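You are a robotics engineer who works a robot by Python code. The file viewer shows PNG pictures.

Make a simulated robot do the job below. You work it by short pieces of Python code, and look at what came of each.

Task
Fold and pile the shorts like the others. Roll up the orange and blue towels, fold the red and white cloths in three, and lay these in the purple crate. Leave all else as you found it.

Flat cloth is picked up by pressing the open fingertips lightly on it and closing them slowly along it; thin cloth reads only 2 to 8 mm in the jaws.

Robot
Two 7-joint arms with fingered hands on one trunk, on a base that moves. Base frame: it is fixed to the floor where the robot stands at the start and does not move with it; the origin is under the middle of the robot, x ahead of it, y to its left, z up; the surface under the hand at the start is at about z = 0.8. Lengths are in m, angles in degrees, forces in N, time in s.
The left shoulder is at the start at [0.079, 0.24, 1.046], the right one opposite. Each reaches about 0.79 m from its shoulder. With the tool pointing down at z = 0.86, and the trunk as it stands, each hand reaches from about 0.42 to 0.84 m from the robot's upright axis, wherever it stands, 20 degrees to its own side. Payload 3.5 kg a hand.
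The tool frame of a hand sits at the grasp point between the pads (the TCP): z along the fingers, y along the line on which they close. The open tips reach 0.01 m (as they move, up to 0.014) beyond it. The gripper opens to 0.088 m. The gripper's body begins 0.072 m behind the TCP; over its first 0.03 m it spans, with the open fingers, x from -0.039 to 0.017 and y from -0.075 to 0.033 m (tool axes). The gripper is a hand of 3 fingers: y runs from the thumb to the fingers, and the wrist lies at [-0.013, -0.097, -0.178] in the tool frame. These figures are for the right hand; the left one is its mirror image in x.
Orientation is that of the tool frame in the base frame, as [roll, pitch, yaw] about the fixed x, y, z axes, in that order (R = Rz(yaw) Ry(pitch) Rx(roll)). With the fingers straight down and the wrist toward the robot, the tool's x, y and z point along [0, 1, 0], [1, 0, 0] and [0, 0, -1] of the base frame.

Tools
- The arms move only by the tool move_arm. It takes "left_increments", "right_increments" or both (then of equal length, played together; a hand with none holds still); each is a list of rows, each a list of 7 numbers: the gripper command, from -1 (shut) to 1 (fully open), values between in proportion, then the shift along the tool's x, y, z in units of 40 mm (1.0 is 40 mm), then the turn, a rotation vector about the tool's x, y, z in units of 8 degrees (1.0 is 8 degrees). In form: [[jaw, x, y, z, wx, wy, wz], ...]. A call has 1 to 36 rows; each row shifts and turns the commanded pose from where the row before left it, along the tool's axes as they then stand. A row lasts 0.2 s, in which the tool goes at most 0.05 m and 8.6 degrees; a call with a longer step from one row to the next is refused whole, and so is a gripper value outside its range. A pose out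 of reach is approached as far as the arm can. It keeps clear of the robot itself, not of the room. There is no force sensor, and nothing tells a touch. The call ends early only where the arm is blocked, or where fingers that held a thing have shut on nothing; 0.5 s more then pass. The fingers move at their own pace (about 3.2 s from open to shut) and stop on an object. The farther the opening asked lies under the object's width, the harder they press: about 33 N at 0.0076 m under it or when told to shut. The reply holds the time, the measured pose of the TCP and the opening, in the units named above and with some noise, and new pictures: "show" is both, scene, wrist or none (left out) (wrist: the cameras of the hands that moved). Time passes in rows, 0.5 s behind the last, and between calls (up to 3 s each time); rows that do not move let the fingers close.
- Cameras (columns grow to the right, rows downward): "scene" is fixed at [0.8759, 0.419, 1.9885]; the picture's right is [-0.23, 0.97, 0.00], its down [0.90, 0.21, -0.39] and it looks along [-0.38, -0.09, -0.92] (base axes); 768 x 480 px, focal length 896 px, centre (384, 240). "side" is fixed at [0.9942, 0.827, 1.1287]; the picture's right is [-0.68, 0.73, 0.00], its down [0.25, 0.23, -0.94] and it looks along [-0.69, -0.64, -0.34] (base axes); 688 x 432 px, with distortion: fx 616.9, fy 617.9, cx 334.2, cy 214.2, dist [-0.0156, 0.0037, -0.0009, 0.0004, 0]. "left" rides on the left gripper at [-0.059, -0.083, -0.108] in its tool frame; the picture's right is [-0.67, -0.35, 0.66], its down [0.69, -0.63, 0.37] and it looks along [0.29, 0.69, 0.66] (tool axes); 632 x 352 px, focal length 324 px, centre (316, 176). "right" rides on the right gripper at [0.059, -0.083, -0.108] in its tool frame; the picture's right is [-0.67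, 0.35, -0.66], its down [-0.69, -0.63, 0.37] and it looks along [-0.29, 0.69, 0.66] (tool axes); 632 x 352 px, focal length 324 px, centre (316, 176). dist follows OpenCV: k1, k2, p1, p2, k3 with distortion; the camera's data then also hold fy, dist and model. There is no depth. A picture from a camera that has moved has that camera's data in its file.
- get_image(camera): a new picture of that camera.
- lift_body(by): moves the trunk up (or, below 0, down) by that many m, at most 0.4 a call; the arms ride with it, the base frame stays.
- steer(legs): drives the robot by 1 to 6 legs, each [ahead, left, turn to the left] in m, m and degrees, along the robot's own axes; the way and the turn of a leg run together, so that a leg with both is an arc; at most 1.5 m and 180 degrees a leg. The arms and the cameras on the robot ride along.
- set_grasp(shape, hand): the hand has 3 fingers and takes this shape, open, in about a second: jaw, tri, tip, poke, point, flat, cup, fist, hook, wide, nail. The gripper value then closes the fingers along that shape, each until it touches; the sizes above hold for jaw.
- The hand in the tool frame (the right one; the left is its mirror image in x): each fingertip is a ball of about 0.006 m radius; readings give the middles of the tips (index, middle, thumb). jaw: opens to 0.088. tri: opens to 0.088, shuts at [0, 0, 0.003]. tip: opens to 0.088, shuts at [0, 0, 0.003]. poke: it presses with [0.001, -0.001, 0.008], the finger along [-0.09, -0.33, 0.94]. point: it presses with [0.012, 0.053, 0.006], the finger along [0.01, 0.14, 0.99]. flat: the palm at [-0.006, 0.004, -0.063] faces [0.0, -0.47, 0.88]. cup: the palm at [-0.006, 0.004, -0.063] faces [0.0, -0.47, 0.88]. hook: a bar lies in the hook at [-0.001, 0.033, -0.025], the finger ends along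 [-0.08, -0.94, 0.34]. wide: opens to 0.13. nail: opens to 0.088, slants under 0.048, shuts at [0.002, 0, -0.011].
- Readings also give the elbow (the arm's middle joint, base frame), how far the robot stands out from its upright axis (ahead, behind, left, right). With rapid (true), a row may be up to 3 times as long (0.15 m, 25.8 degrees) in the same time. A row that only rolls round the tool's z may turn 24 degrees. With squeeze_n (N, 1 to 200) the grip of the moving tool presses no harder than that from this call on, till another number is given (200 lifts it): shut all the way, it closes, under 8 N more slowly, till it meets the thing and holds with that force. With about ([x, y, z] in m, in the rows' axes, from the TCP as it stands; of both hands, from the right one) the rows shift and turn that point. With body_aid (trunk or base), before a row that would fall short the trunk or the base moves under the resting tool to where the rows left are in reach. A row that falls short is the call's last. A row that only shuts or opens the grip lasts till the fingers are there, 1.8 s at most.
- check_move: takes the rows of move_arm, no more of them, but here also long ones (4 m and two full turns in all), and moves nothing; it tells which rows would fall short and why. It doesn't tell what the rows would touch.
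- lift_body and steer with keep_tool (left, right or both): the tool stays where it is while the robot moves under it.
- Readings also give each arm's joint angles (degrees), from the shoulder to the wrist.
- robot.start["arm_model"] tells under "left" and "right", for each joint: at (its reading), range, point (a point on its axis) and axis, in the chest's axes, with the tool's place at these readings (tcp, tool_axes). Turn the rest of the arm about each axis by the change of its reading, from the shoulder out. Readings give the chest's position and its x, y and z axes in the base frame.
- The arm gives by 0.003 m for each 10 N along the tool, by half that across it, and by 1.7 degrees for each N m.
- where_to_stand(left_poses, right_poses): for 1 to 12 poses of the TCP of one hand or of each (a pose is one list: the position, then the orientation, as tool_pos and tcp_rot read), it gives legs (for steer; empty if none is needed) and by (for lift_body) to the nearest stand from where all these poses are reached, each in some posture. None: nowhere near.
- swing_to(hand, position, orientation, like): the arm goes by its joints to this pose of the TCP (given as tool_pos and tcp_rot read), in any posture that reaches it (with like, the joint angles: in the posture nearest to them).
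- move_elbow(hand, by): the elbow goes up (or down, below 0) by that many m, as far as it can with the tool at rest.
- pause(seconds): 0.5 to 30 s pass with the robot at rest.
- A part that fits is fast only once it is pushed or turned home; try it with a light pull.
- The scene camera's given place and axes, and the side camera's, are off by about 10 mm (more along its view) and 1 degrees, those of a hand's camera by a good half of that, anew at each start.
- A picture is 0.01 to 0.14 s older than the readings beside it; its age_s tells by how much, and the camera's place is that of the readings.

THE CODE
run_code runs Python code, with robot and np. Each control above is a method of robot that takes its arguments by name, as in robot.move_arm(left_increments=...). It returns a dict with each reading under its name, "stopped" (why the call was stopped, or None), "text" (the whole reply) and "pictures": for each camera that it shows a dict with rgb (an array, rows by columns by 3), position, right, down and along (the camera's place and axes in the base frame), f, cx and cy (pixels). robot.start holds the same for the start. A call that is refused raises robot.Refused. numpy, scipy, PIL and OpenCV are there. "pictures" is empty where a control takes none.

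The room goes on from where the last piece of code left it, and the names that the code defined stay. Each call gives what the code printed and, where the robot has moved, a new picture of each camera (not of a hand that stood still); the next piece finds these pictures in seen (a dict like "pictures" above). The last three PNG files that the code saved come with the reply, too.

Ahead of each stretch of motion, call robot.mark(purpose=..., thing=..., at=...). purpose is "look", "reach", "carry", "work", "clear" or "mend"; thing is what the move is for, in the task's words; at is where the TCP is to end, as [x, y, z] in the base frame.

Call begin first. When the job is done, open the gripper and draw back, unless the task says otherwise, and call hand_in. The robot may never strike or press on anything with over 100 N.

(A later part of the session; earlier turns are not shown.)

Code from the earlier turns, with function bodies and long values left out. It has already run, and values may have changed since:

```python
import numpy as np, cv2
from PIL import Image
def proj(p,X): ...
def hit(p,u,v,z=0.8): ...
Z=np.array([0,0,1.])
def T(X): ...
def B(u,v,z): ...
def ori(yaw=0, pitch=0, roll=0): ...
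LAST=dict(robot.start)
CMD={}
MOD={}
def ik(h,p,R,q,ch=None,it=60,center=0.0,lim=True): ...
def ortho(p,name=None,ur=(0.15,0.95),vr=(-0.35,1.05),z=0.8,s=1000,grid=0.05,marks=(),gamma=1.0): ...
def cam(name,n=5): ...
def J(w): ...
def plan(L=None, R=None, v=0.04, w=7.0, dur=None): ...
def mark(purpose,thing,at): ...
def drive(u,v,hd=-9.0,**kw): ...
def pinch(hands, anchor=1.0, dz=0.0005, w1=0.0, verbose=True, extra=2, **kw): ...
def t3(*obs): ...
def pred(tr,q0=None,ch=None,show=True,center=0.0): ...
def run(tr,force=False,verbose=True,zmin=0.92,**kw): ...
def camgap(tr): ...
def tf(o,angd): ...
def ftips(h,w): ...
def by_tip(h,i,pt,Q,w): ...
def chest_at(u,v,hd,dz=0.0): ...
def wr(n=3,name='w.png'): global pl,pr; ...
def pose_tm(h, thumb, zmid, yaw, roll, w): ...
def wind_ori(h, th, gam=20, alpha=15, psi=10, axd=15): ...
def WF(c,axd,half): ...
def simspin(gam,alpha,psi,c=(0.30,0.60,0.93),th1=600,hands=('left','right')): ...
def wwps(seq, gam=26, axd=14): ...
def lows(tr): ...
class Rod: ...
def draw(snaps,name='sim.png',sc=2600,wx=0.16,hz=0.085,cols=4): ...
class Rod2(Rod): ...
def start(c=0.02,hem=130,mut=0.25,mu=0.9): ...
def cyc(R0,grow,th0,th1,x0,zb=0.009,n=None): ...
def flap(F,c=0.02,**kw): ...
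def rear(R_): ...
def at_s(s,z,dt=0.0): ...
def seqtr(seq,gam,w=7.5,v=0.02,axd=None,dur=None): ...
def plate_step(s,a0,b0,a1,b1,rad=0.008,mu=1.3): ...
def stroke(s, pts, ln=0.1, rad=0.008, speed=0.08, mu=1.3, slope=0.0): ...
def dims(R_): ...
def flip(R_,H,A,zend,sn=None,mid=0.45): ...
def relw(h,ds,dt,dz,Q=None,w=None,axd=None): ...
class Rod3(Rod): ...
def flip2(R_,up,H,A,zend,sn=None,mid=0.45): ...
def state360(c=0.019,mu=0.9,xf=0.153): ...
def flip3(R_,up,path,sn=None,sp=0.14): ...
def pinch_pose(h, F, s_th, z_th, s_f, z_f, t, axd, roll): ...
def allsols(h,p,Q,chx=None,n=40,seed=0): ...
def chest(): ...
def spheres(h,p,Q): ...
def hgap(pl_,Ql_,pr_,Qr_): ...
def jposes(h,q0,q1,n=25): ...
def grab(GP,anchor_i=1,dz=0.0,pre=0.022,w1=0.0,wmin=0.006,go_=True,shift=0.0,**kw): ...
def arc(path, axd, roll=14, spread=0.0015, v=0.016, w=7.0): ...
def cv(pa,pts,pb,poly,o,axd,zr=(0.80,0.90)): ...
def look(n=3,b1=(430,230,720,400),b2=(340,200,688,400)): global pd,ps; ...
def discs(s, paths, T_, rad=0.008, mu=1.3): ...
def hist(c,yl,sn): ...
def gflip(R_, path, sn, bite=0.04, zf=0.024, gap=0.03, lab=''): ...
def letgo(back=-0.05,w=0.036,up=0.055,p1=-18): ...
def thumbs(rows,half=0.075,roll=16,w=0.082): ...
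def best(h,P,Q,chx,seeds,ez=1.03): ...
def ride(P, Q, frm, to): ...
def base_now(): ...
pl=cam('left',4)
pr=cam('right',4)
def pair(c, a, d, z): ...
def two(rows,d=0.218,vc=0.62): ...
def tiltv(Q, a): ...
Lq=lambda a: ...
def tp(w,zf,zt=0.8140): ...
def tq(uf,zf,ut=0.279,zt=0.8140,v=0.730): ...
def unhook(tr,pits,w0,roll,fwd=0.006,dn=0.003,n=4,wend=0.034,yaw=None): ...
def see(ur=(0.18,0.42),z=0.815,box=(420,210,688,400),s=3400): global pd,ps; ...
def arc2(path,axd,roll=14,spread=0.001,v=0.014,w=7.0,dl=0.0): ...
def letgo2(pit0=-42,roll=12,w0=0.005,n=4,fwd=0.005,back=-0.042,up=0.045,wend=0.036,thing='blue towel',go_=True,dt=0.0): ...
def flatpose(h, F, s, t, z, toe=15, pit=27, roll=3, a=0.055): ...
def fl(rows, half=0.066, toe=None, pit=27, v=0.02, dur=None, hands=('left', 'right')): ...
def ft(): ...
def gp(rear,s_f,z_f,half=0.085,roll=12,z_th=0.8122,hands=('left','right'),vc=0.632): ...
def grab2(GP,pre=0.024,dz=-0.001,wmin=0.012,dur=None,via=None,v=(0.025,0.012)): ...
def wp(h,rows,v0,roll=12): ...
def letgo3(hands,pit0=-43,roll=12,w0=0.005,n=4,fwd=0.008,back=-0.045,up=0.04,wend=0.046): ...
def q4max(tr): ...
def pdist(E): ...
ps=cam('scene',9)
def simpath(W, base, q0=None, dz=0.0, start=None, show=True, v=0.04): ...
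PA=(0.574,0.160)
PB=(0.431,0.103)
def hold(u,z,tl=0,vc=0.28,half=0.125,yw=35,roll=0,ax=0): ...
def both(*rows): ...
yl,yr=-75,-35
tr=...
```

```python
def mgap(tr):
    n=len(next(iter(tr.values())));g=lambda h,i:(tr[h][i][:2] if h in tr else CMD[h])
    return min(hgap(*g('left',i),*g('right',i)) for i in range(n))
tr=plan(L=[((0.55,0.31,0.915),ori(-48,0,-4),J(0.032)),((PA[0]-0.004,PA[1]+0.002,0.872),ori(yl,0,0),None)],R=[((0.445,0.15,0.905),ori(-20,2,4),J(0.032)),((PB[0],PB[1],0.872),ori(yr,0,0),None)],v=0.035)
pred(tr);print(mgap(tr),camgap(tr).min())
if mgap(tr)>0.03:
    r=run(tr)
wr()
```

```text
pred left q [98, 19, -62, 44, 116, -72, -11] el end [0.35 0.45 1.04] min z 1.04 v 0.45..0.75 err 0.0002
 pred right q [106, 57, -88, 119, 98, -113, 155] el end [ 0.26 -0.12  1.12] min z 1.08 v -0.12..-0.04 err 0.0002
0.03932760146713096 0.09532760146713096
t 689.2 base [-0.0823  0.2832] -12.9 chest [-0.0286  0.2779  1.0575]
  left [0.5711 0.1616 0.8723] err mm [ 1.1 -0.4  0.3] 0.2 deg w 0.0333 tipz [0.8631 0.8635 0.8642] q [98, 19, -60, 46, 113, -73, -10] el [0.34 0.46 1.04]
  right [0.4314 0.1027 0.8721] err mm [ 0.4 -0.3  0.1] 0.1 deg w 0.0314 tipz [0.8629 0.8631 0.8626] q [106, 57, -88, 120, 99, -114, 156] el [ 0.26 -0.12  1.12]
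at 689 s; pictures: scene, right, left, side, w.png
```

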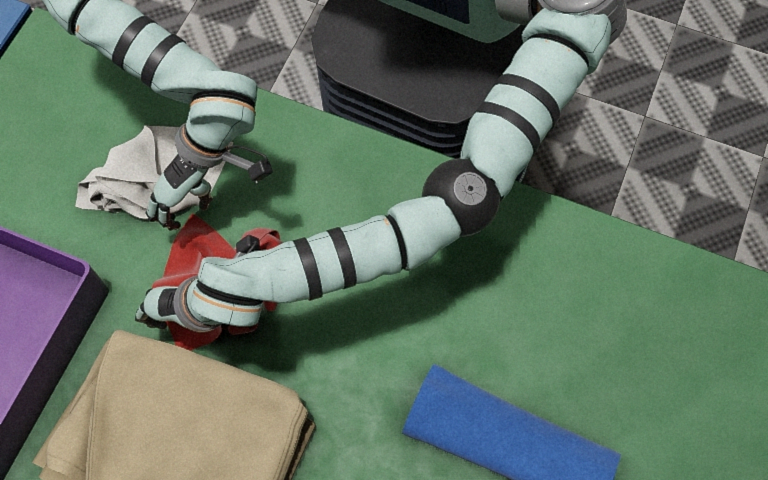

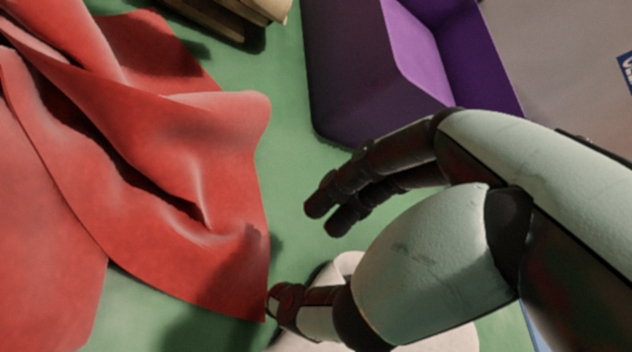

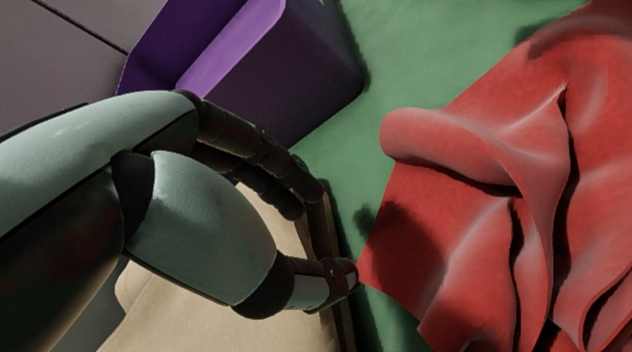

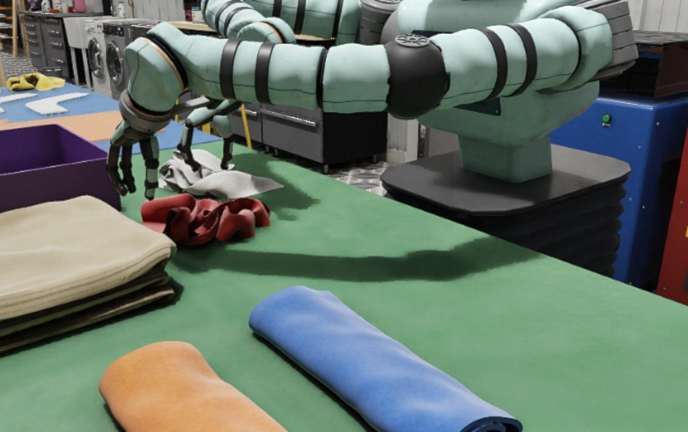

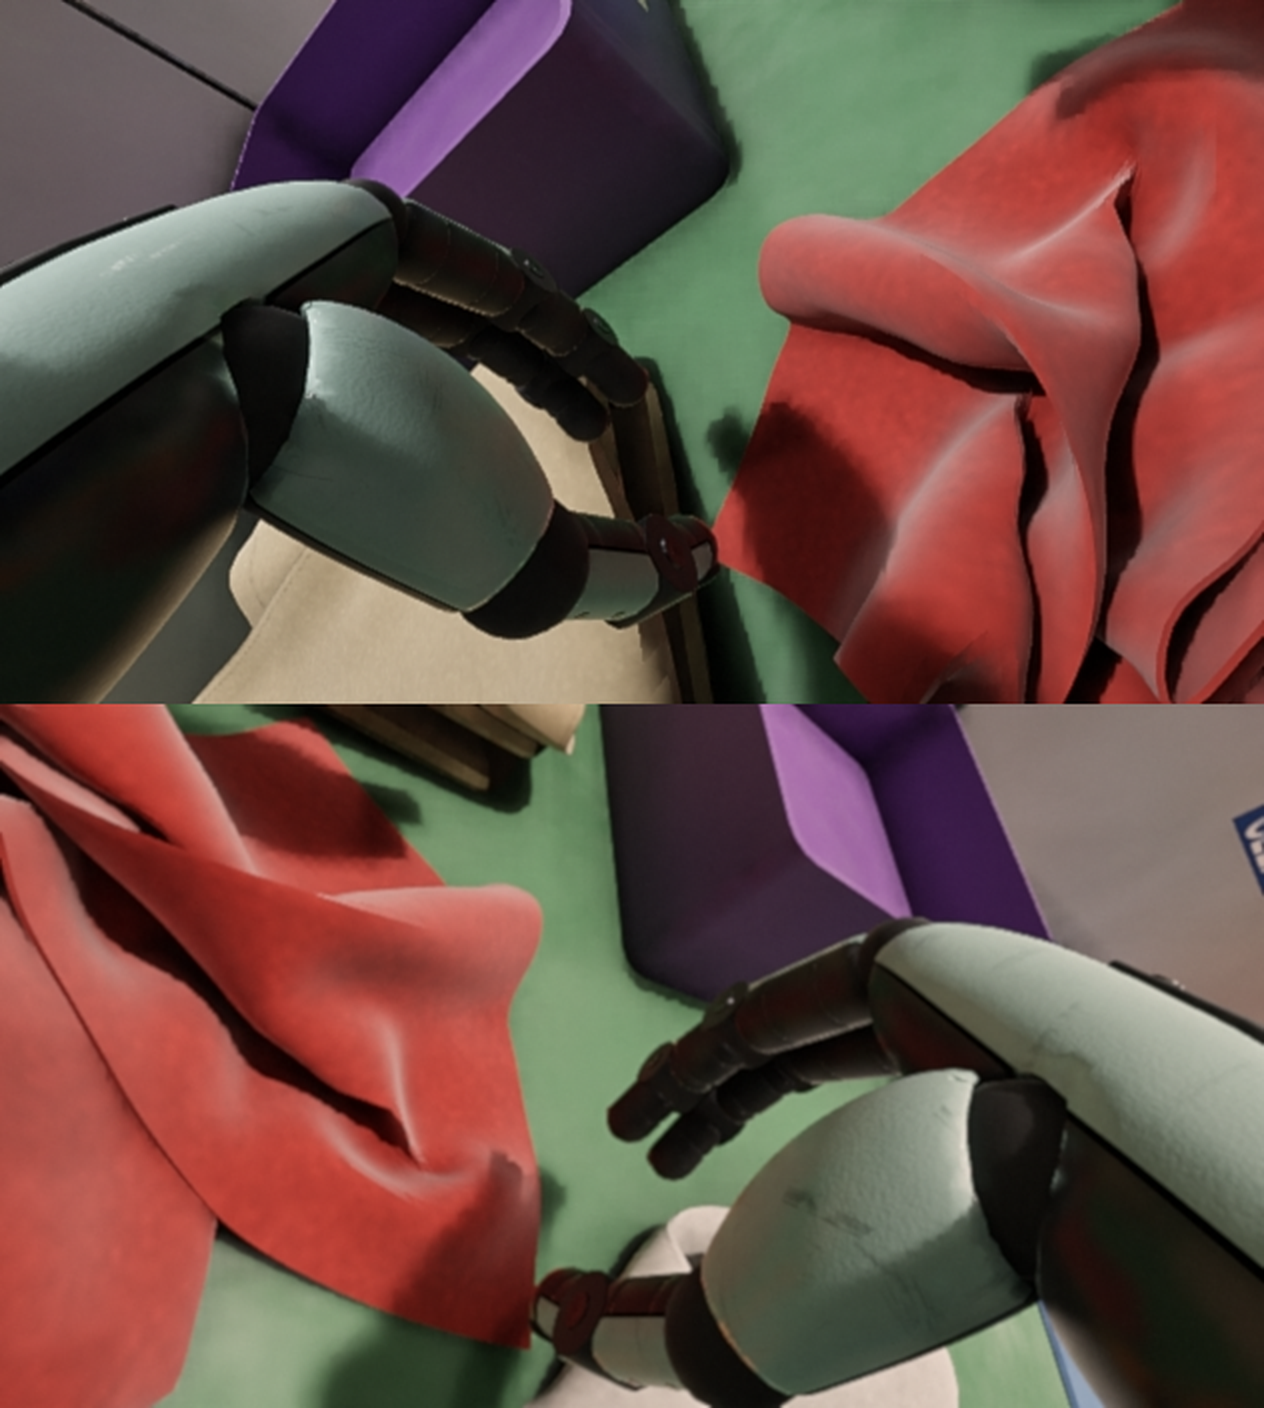

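```python
def tipm(h,P,Q,w): return [T(B(*P)+Q@t)[:2] for t in ftips(h,w)]
a=ortho(pl,None,(0.52,0.64),(0.10,0.22),0.804,5000,grid=0.01,marks=tipm('left',(*PA,0.81),ori(yl),0.032),gamma=0.7)
b=ortho(pr,None,(0.38,0.50),(0.05,0.17),0.806,5000,grid=0.01,marks=tipm('right',(*PB,0.81),ori(yr),0.032),gamma=0.7)
I=Image.new('RGB',(1210,600));I.paste(a,(0,0));I.paste(b,(610,0));I.save('a.png')
t3((pr,265,322),(ps,*proj(ps,B(0.4085,0.0845,0.812))))
t3((pr,270,255),(ps,*proj(ps,B(0.455,0.079,0.812))))
```

```text
[0.4054 0.0809 0.8028] [[0.0, 0.0], [0.0, 0.0]]
[0.4473 0.0683 0.789 ] [[-2.4, -1.0], [-0.8, -1.0]]
at 689 s; pictures: a.png
```

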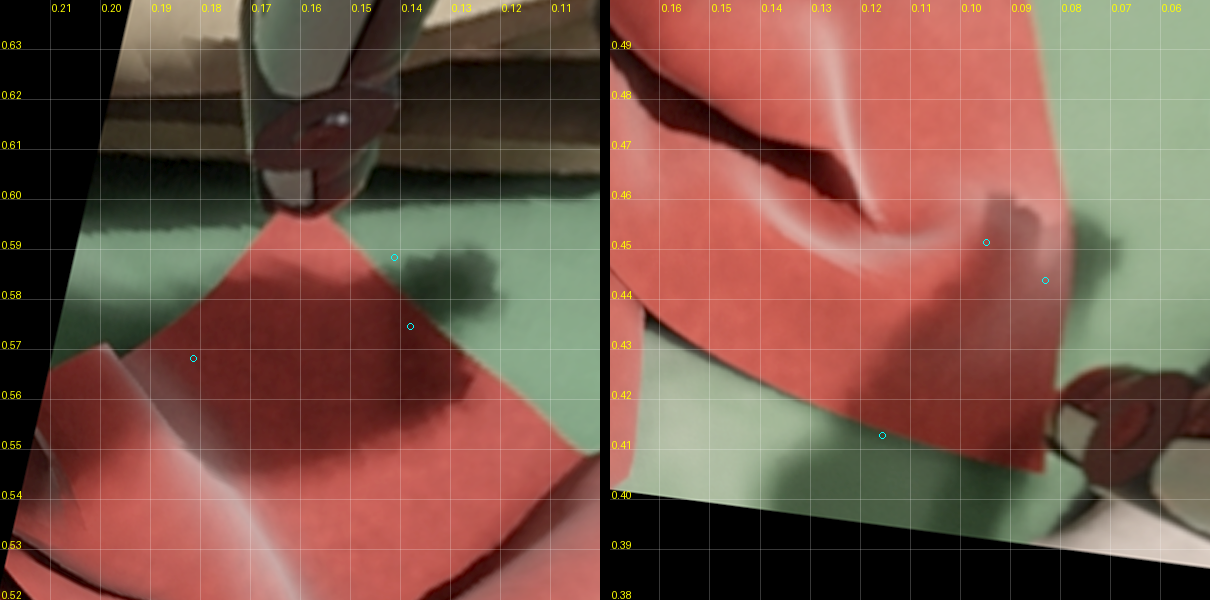

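```python
PA=(0.568,0.162);PB=(0.436,0.103);yl,yr=-80,-42
tr=plan(L=[((*PA,0.835),ori(yl),J(0.028)),((*PA,0.8095),None,None)],R=[((*PB,0.835),ori(yr),J(0.028)),((*PB,0.8095),None,None)],v=[0.02,0.01])
pred(tr);print(mgap(tr))
mark('reach','red cloth',(*PB,0.8095))
r=run(tr)
wr(name='a.png')
r=pinch(('left','right'),anchor=0,dz=0,squeeze_n=22)
wr()
```

```text
pred left q [93, 14, -58, 37, 114, -71, -24] el end [0.34 0.44 1.  ] min z 1.00 v 0.44..0.45 err 0.0002
 pred right q [101, 50, -92, 114, 94, -113, 164] el end [ 0.28 -0.1   1.08] min z 1.08 v -0.11..-0.10 err 0.0002
0.027729126112540272
t 690.8 base [-0.0823  0.2832] -12.9 chest [-0.0294  0.278   1.0577]
  left [0.5683 0.1623 0.811 ] err mm [0.3 0.3 1.5] 0.3 deg w 0.0298 tipz [0.8021 0.8021 0.8029] q [93, 15, -57, 38, 112, -71, -22] el [0.34 0.44 1.  ]
  right [0.436  0.1032 0.8111] err mm [0.  0.2 1.6] 0.3 deg w 0.0266 tipz [0.8013 0.802  0.8023] q [101, 51, -92, 114, 94, -113, 164] el [ 0.28 -0.1   1.09]
t 694.1 base [-0.0823  0.2832] -12.9 chest [-0.0293  0.278   1.0575]
  left [0.5684 0.1618 0.8104] err mm [ 0.4 -0.2  0.9] 0.3 deg w 0.0 tipz [0.8011 0.8018 0.803 ] q [93, 14, -57, 38, 112, -71, -22] el [0.34 0.44 1.  ]
  right [0.4358 0.103  0.8104] err mm [-0.2 -0.   0.9] 0.2 deg w 0.0064 tipz [0.8011 0.8013 0.8041] q [101, 51, -92, 114, 94, -113, 164] el [ 0.28 -0.1   1.09]
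at 694 s; pictures: scene, right, left, side, a.png, w.png
```

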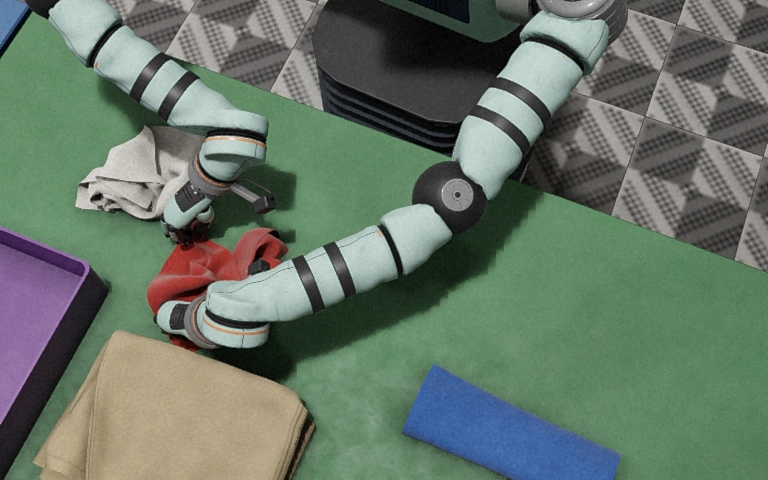

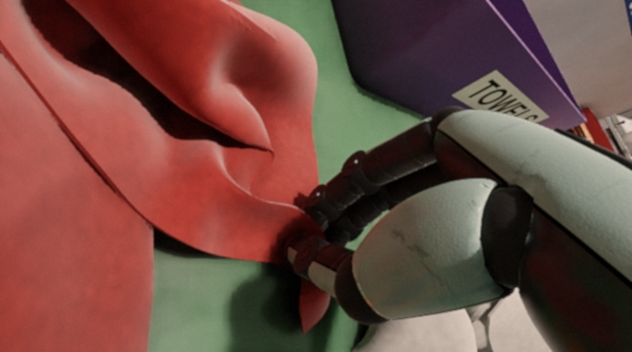

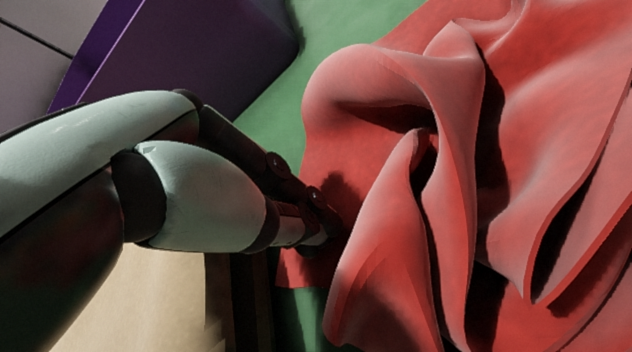

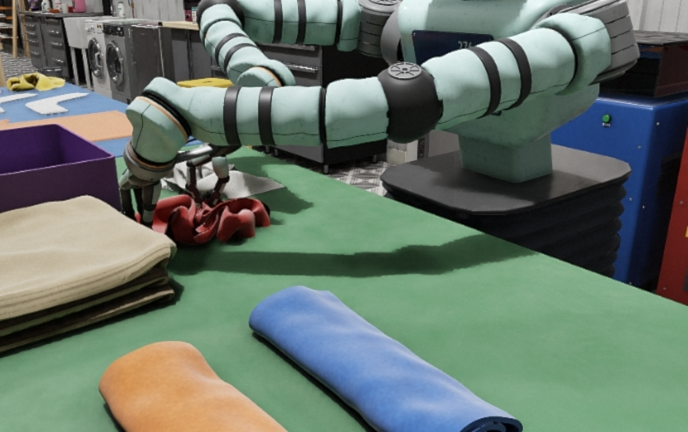

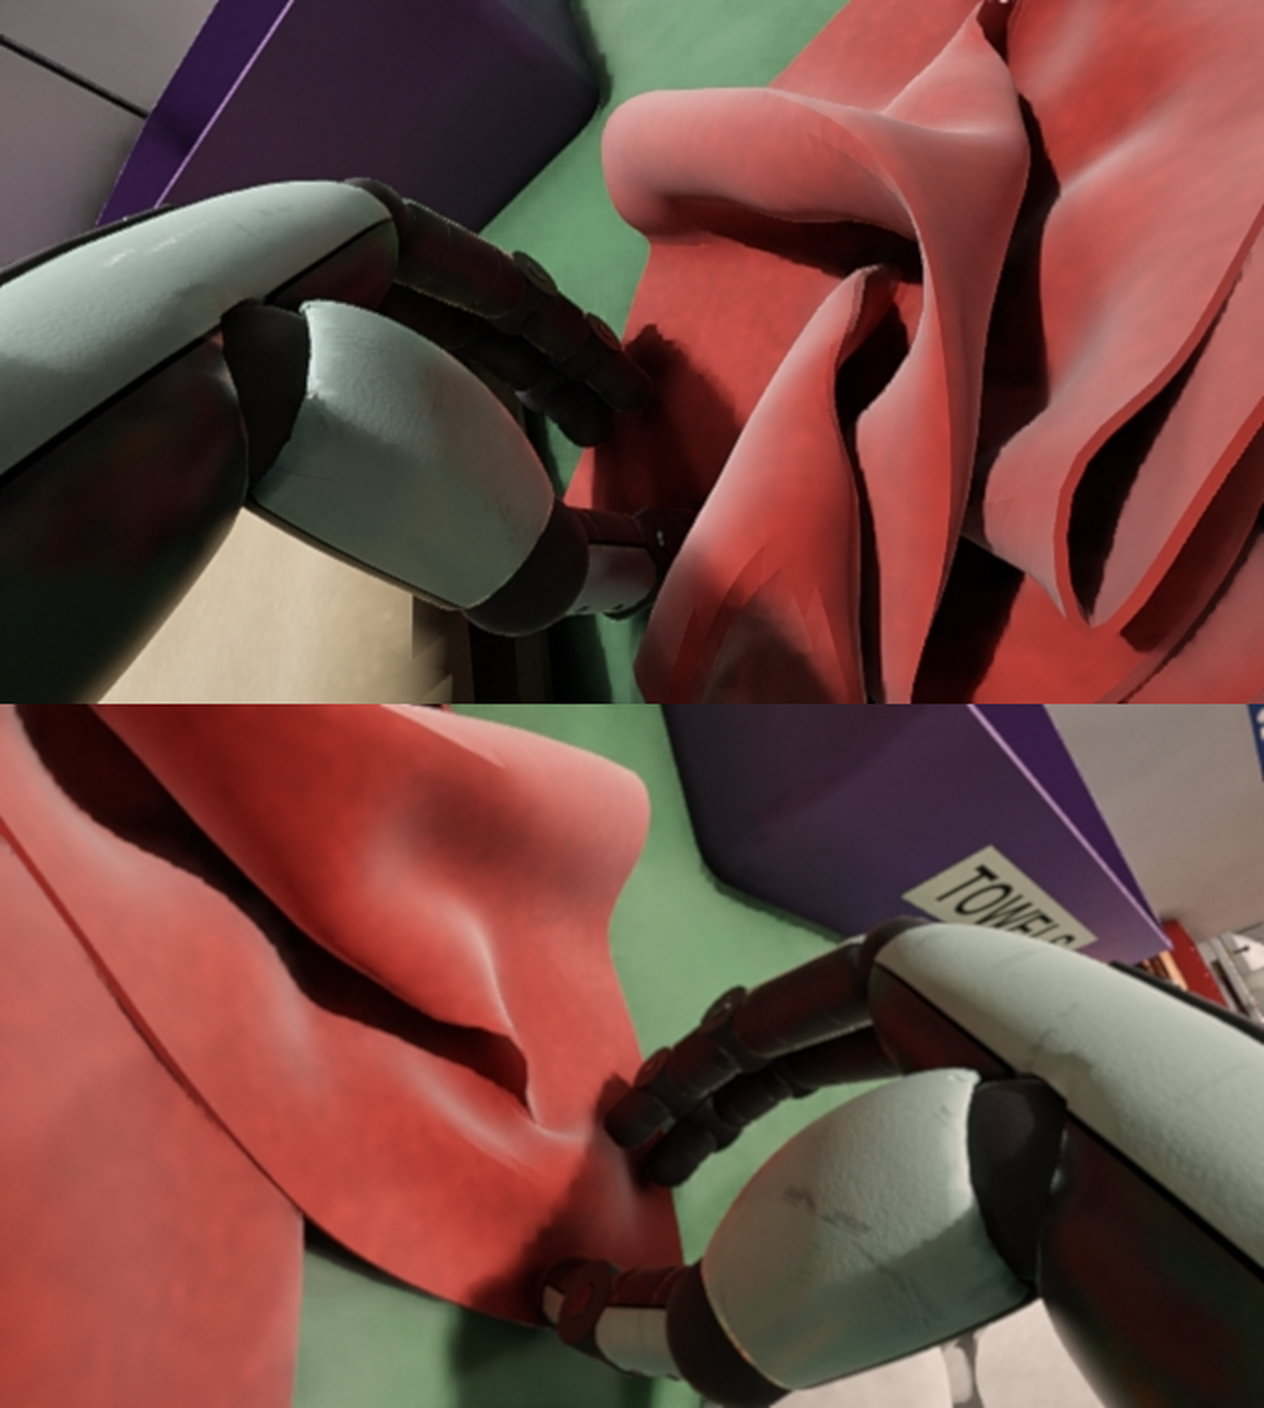

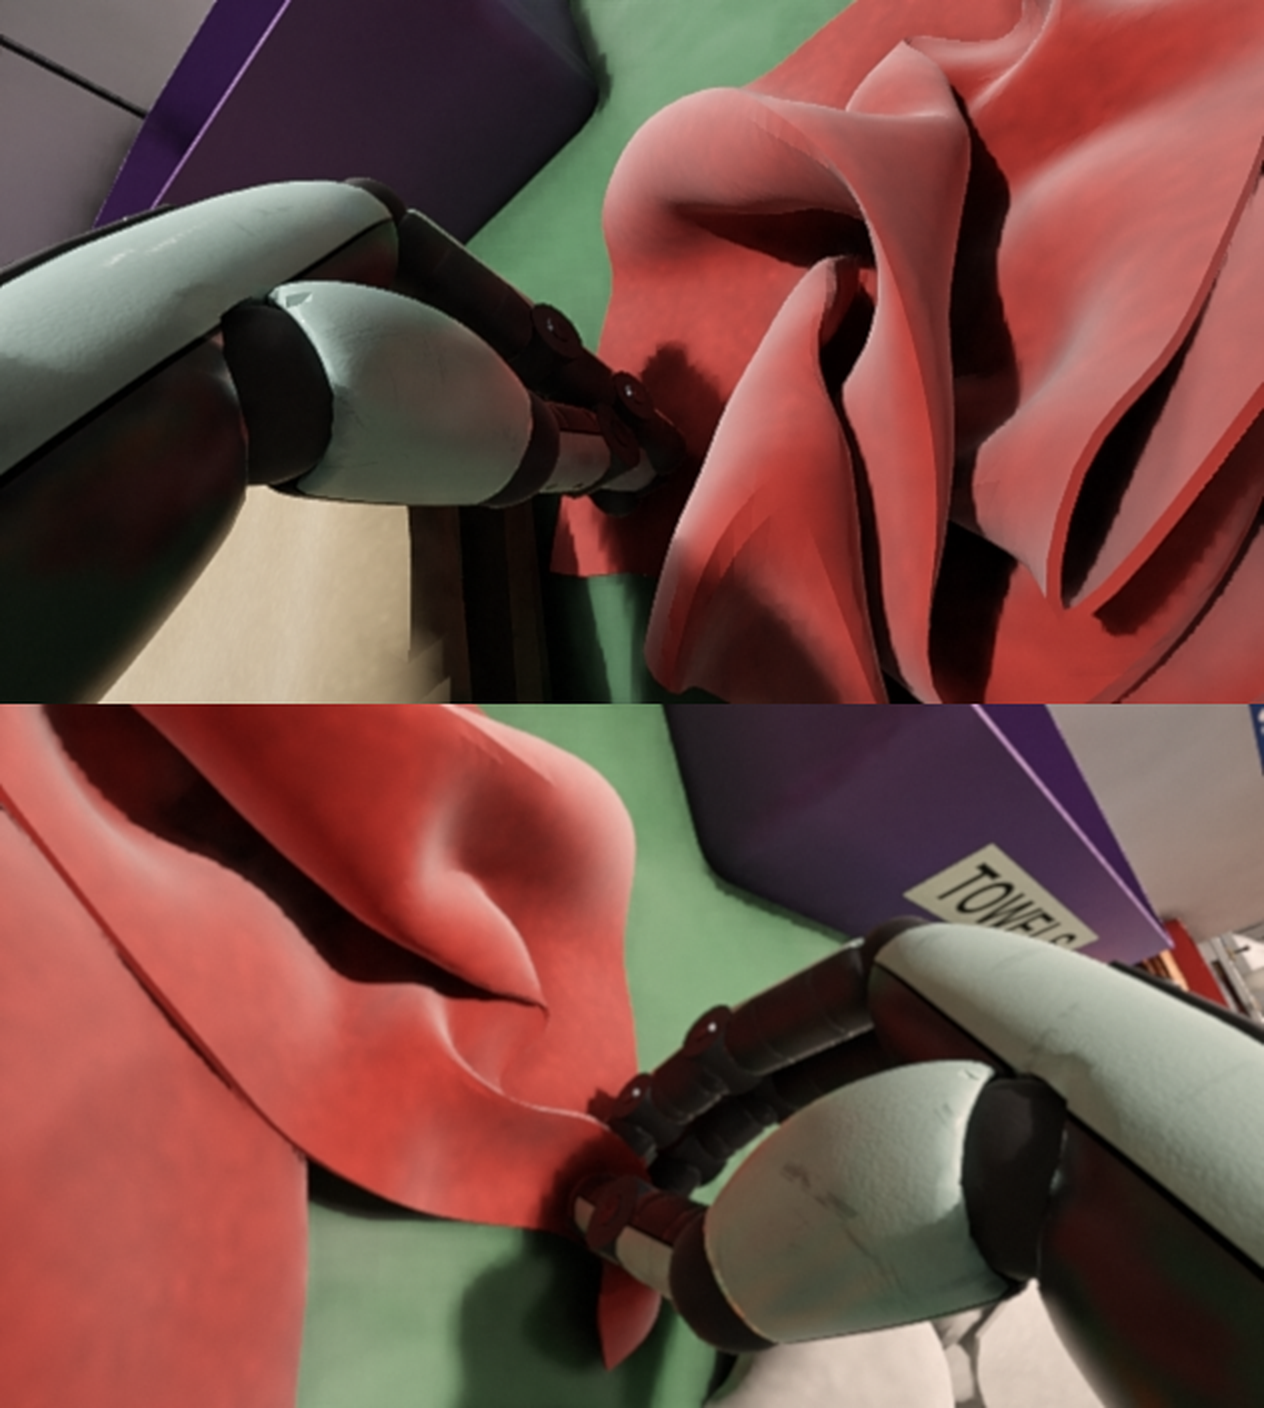

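```python
a=ortho(pl,'a.png',(0.52,0.64),(0.10,0.22),0.803,8000,grid=0.01,gamma=0.6)
print(T(hit(pl,276,286,0.803)),T(hit(pl,301,170,0.803)),T(hit(pl,325,288,0.803)))
print(LAST['text'])
```

```text
[0.604  0.1706 0.803 ] [0.5729 0.1194 0.803 ] [0.5765 0.1836 0.803 ]
clock: 694.1
left_tool_pos: [0.5859, 0.077, 0.8104]
left_tcp_rot: [-180.0, 0.0, 1.9]
left_width: 0.0
left_shape: jaw
left_fingertips: [[-0.0058, -0.0003, 0.0033], [0.0092, -0.0007, 0.0026], [0.0014, 0.0009, 0.0014]]
left_joint angles: [92.8, 14.5, -57.2, 38.2, 112.5, -70.8, -22.4]
left_elbow: [0.396, 0.386, 1.004]
right_tool_pos: [0.4462, 0.0382, 0.8104]
right_tcp_rot: [179.9, 0.1, 39.8]
right_width: 0.0064
right_shape: jaw
right_fingertips: [[0.0052, 0.0098, 0.0033], [-0.0084, 0.0082, 0.0031], [0.0039, -0.0027, 0.0003]]
right_joint angles: [101.2, 50.9, -92.5, 114.3, 93.8, -113.0, 164.0]
right_elbow: [0.26, -0.141, 1.087]
left joints allow a turn about the tool's z of: [0.0, -110.0]
right joints allow a turn about the tool's z of: [10.0, -200.0]
trunk travel left (down, up): [-0.142, 0.313]
robot x, y, heading: [-0.04, 0.2922, -12.9]
stands out: [0.7, 0.26, 0.3, 0.42]
chest position: [0.0116, 0.2793, 1.0575]
chest axes: [[0.9421, -0.2134, -0.2588], [0.221, 0.9753, 0.0005], [0.2523, -0.0577, 0.9659]]
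at 694 s; pictures: a.png
```

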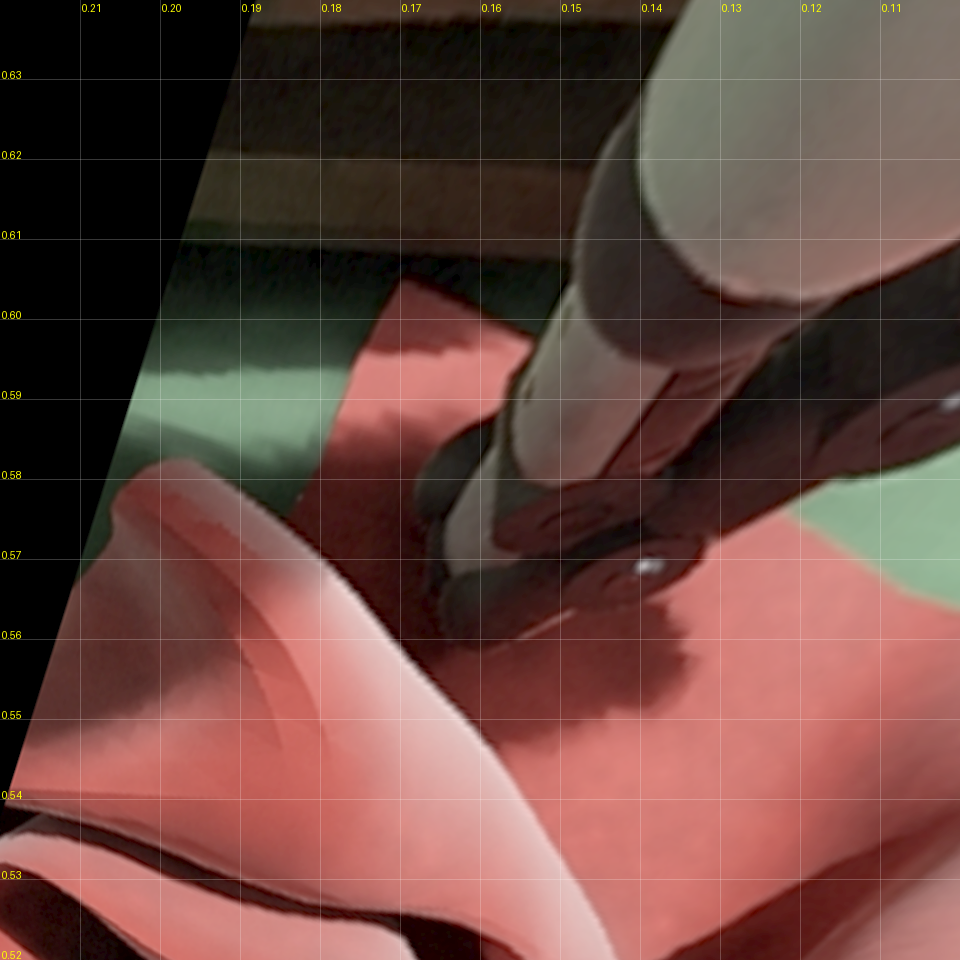

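```python
PA=(0.563,0.156)
mark('mend','red cloth',(*PA,0.809))
Q=ori(-80,1.5)
tr=plan(L=[((0.567,0.16,0.822),None,J(0.02)),((*PA,0.824),Q,J(0.042)),((*PA,0.809),None,None)],v=0.008,dur=[2,7,3])
r=run(tr,force=True)
print(LAST['left_fingertips'])
wr(name='a.png')
```

```text
t 696.9 base [-0.0823  0.2832] -12.9 chest [-0.0298  0.2781  1.0581]
  left [0.5633 0.1557 0.8113] err mm [ 0.3 -0.3  2.3] 0.5 deg w 0.0416 tipz [0.803  0.8032 0.8023] q [93, 16, -60, 41, 114, -68, -22] el [0.34 0.45 1.  ]
[[-0.005, 0.0265, 0.0028], [0.0088, 0.0272, 0.0027], [0.0013, -0.0278, 0.0024]]
at 697 s; pictures: scene, left, side, a.png
```

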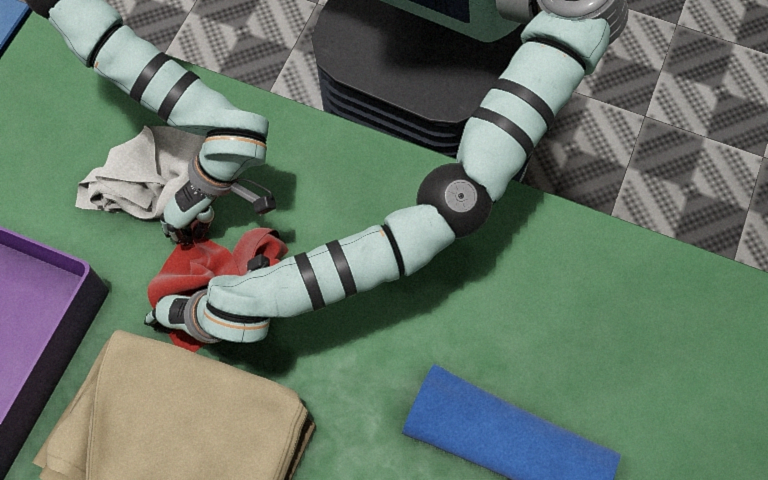

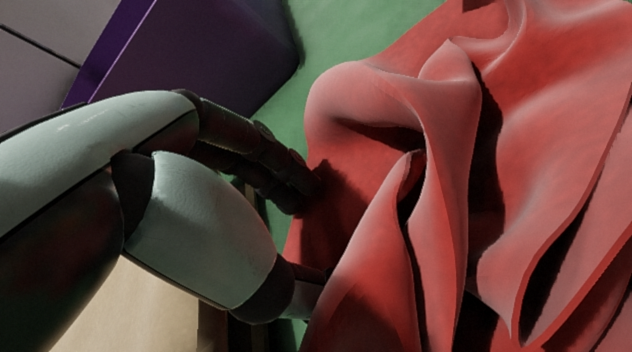

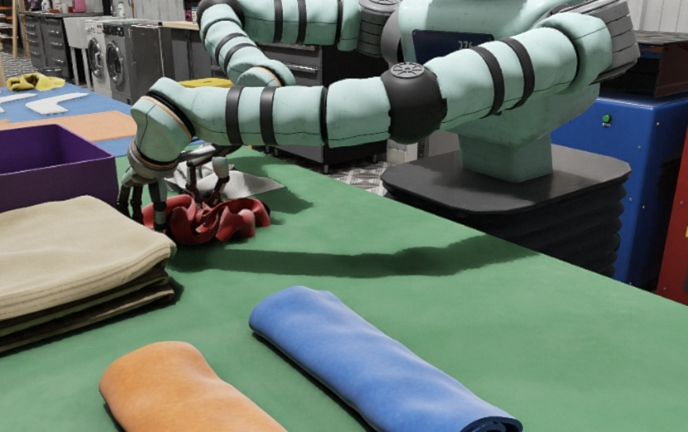

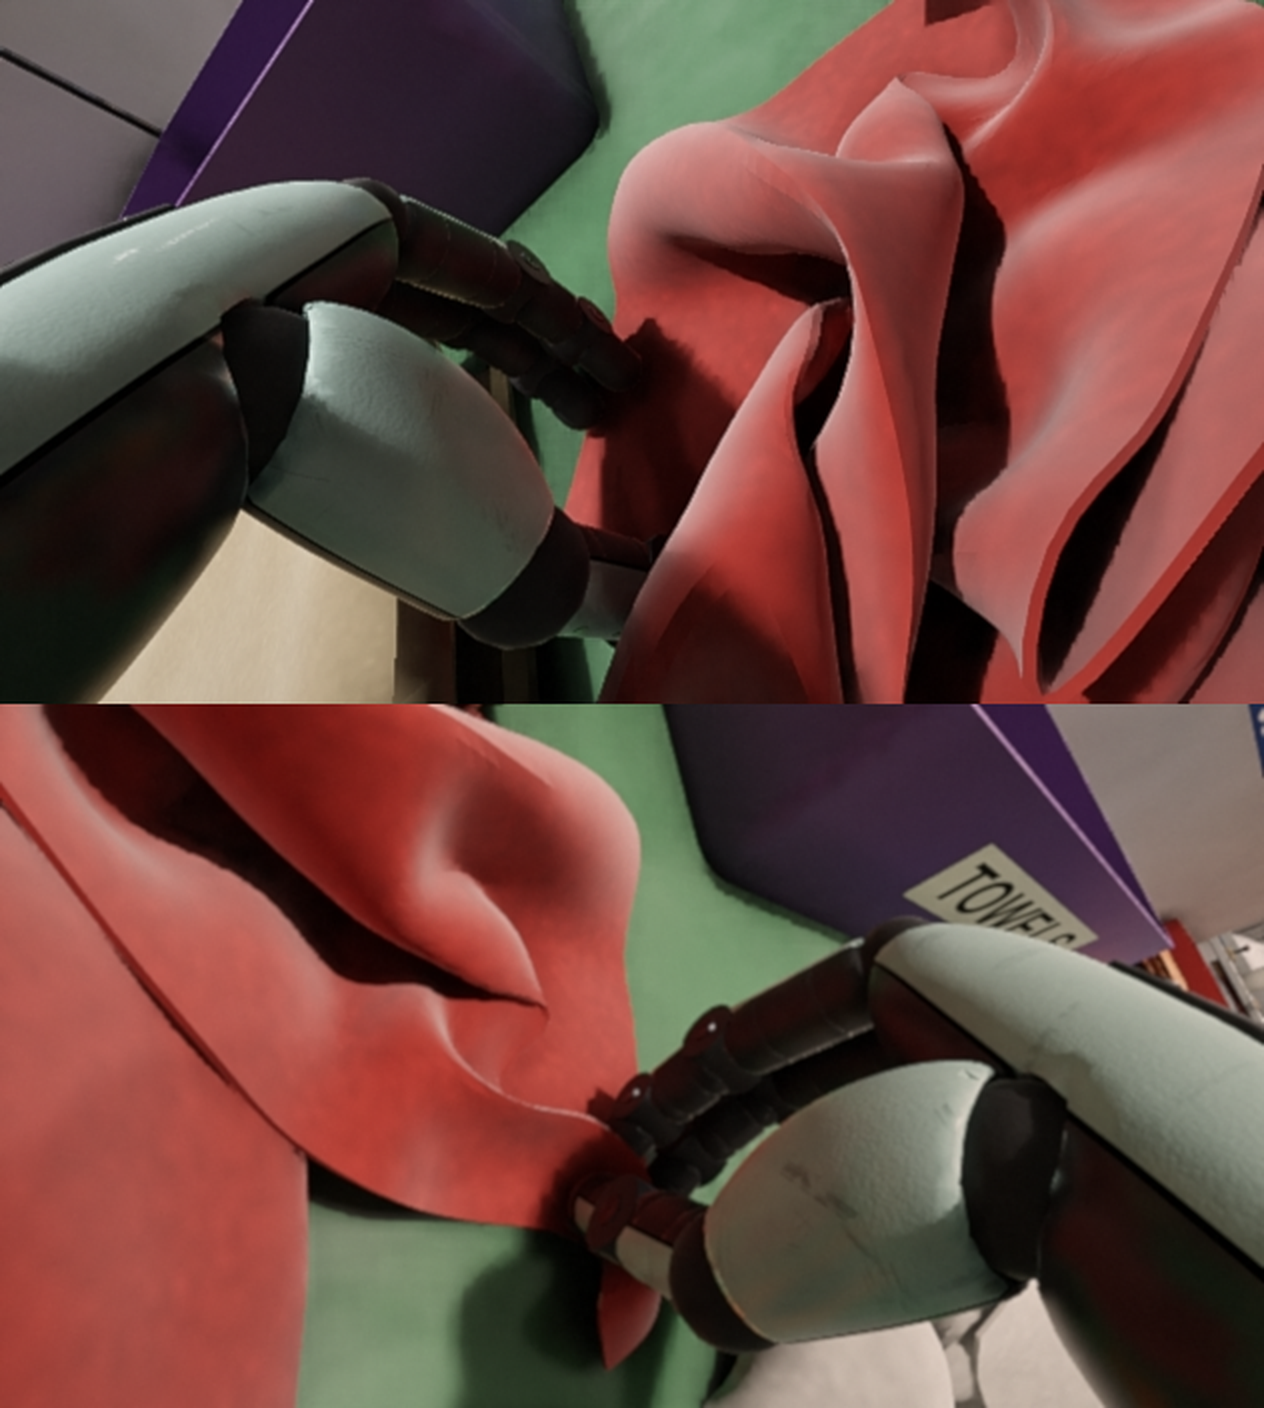

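```python
r=pinch(('left',),anchor=0,dz=0,squeeze_n=22)
print(LAST['left_fingertips'])
wr(name='a.png')
```

```text
STOPPED stopped in row 11 (left hand): the held thing left the tool; the commanded pose is now the measured one
t 701.7 base [-0.0823  0.2832] -12.9 chest [-0.0295  0.278   1.0579]
  left [0.5635 0.1558 0.8104] err mm [0. 0. 0.] 0.0 deg w 0.0 tipz [0.8005 0.8011 0.8025] q [92, 16, -60, 42, 114, -68, -22] el [0.34 0.45 1.  ]
[[-0.0051, 0.0013, 0.0039], [0.0082, 0.0006, 0.0033], [0.0003, 0.0022, 0.002]]
at 702 s; pictures: scene, left, side, a.png
```

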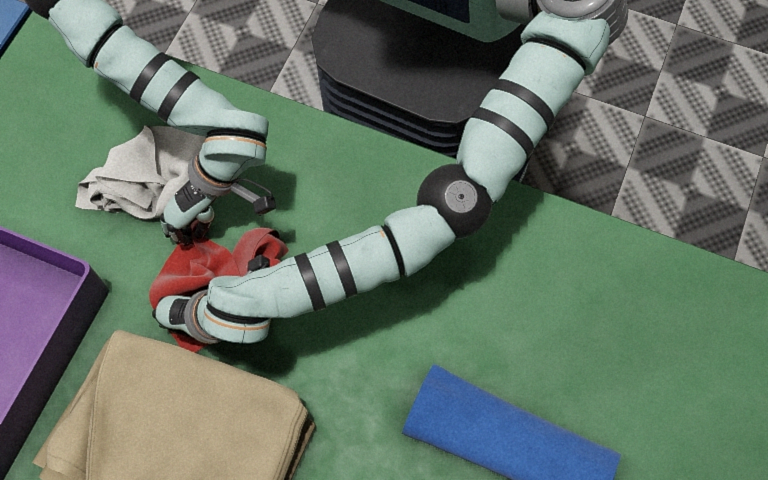

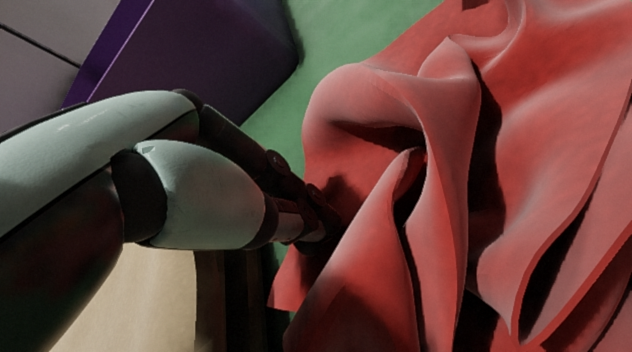

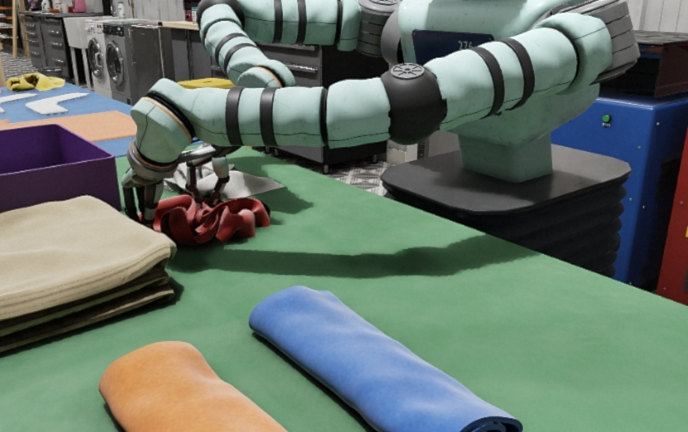

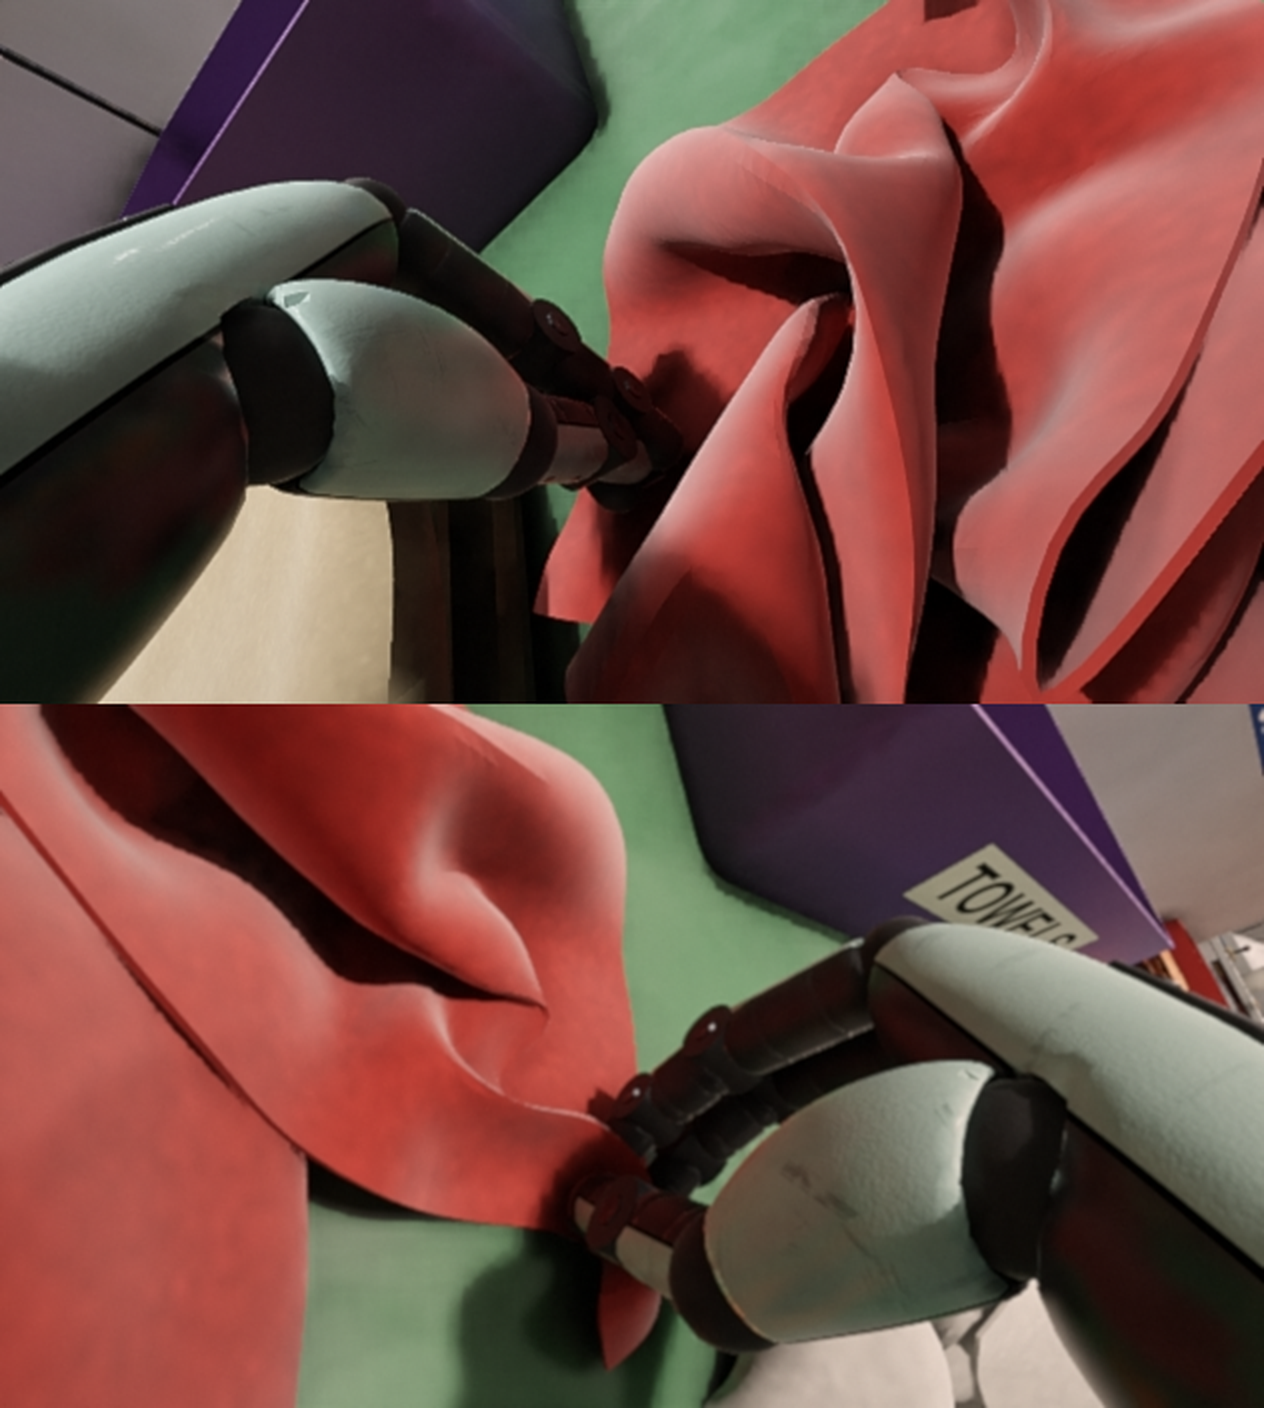

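```python
for px in [(267,306),(274,272),(290,240),(304,180),(303,150),(290,311)]: print(px,T(hit(pl,*px,0.803)))
ps=cam('scene',5)
ortho(ps,'a.png',(0.36,0.64),(0.04,0.32),0.806,4000,gamma=0.6,grid=0.02)
```

```text
(267, 306) [0.6069 0.1708 0.803 ]
(274, 272) [0.5993 0.1571 0.803 ]
(290, 240) [0.5854 0.1467 0.803 ]
(304, 180) [0.5684 0.1197 0.803 ]
(303, 150) [0.5641 0.1005 0.803 ]
(290, 311) [0.5928 0.1787 0.803 ]
at 704 s; pictures: a.png
```

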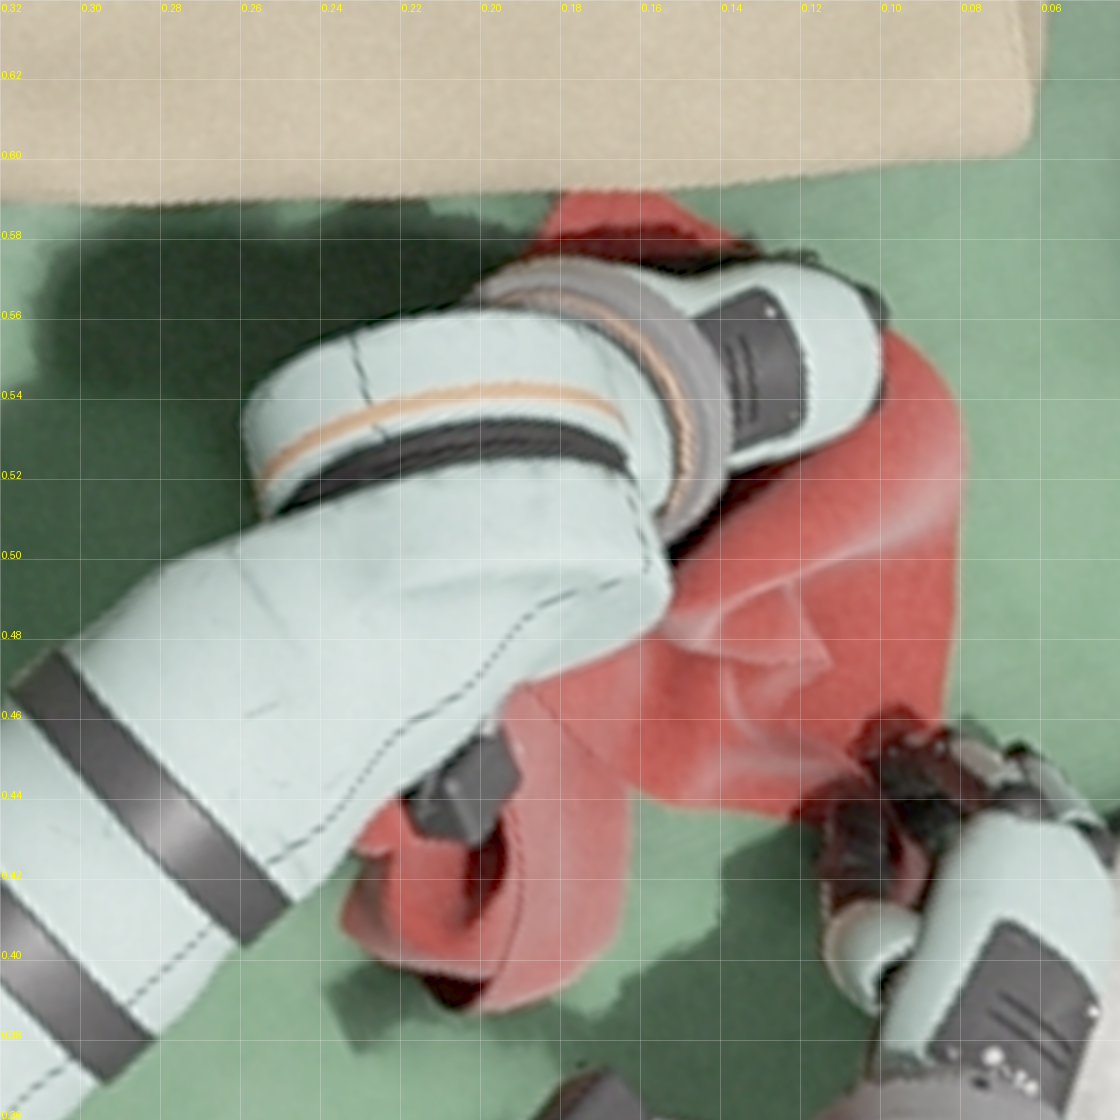

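```python
mark('mend','red cloth',(0.525,0.165,0.8095))
tr=plan(L=[((0.558,0.157,0.8095),None,None),((0.525,0.165,0.8095),None,None)],R=[((0.43,0.10,0.825),None,None),((0.385,0.085,0.865),ori(-25),None)],v=0.012)
pred(tr);print(mgap(tr))
if mgap(tr)>0.025:
    r=run(tr,force=True)
    tr=plan(L=[((0.525,0.165,0.825),None,J(0.02)),((0.525,0.172,0.855),ori(-45),J(0.05))],v=0.012)
    print(mgap(tr))
    if mgap(tr)>0.02: r=run(tr)
wr()
```

```text
pred left q [89, 24, -64, 62, 108, -64, -10] el end [0.34 0.49 0.99] min z 0.99 v 0.45..0.49 err 0.0003
 pred right q [102, 65, -87, 132, 91, -109, 149] el end [ 0.24 -0.16  1.11] min z 1.09 v -0.16..-0.10 err 0.0003
0.02219220522640802
at 705 s; pictures: w.png
```

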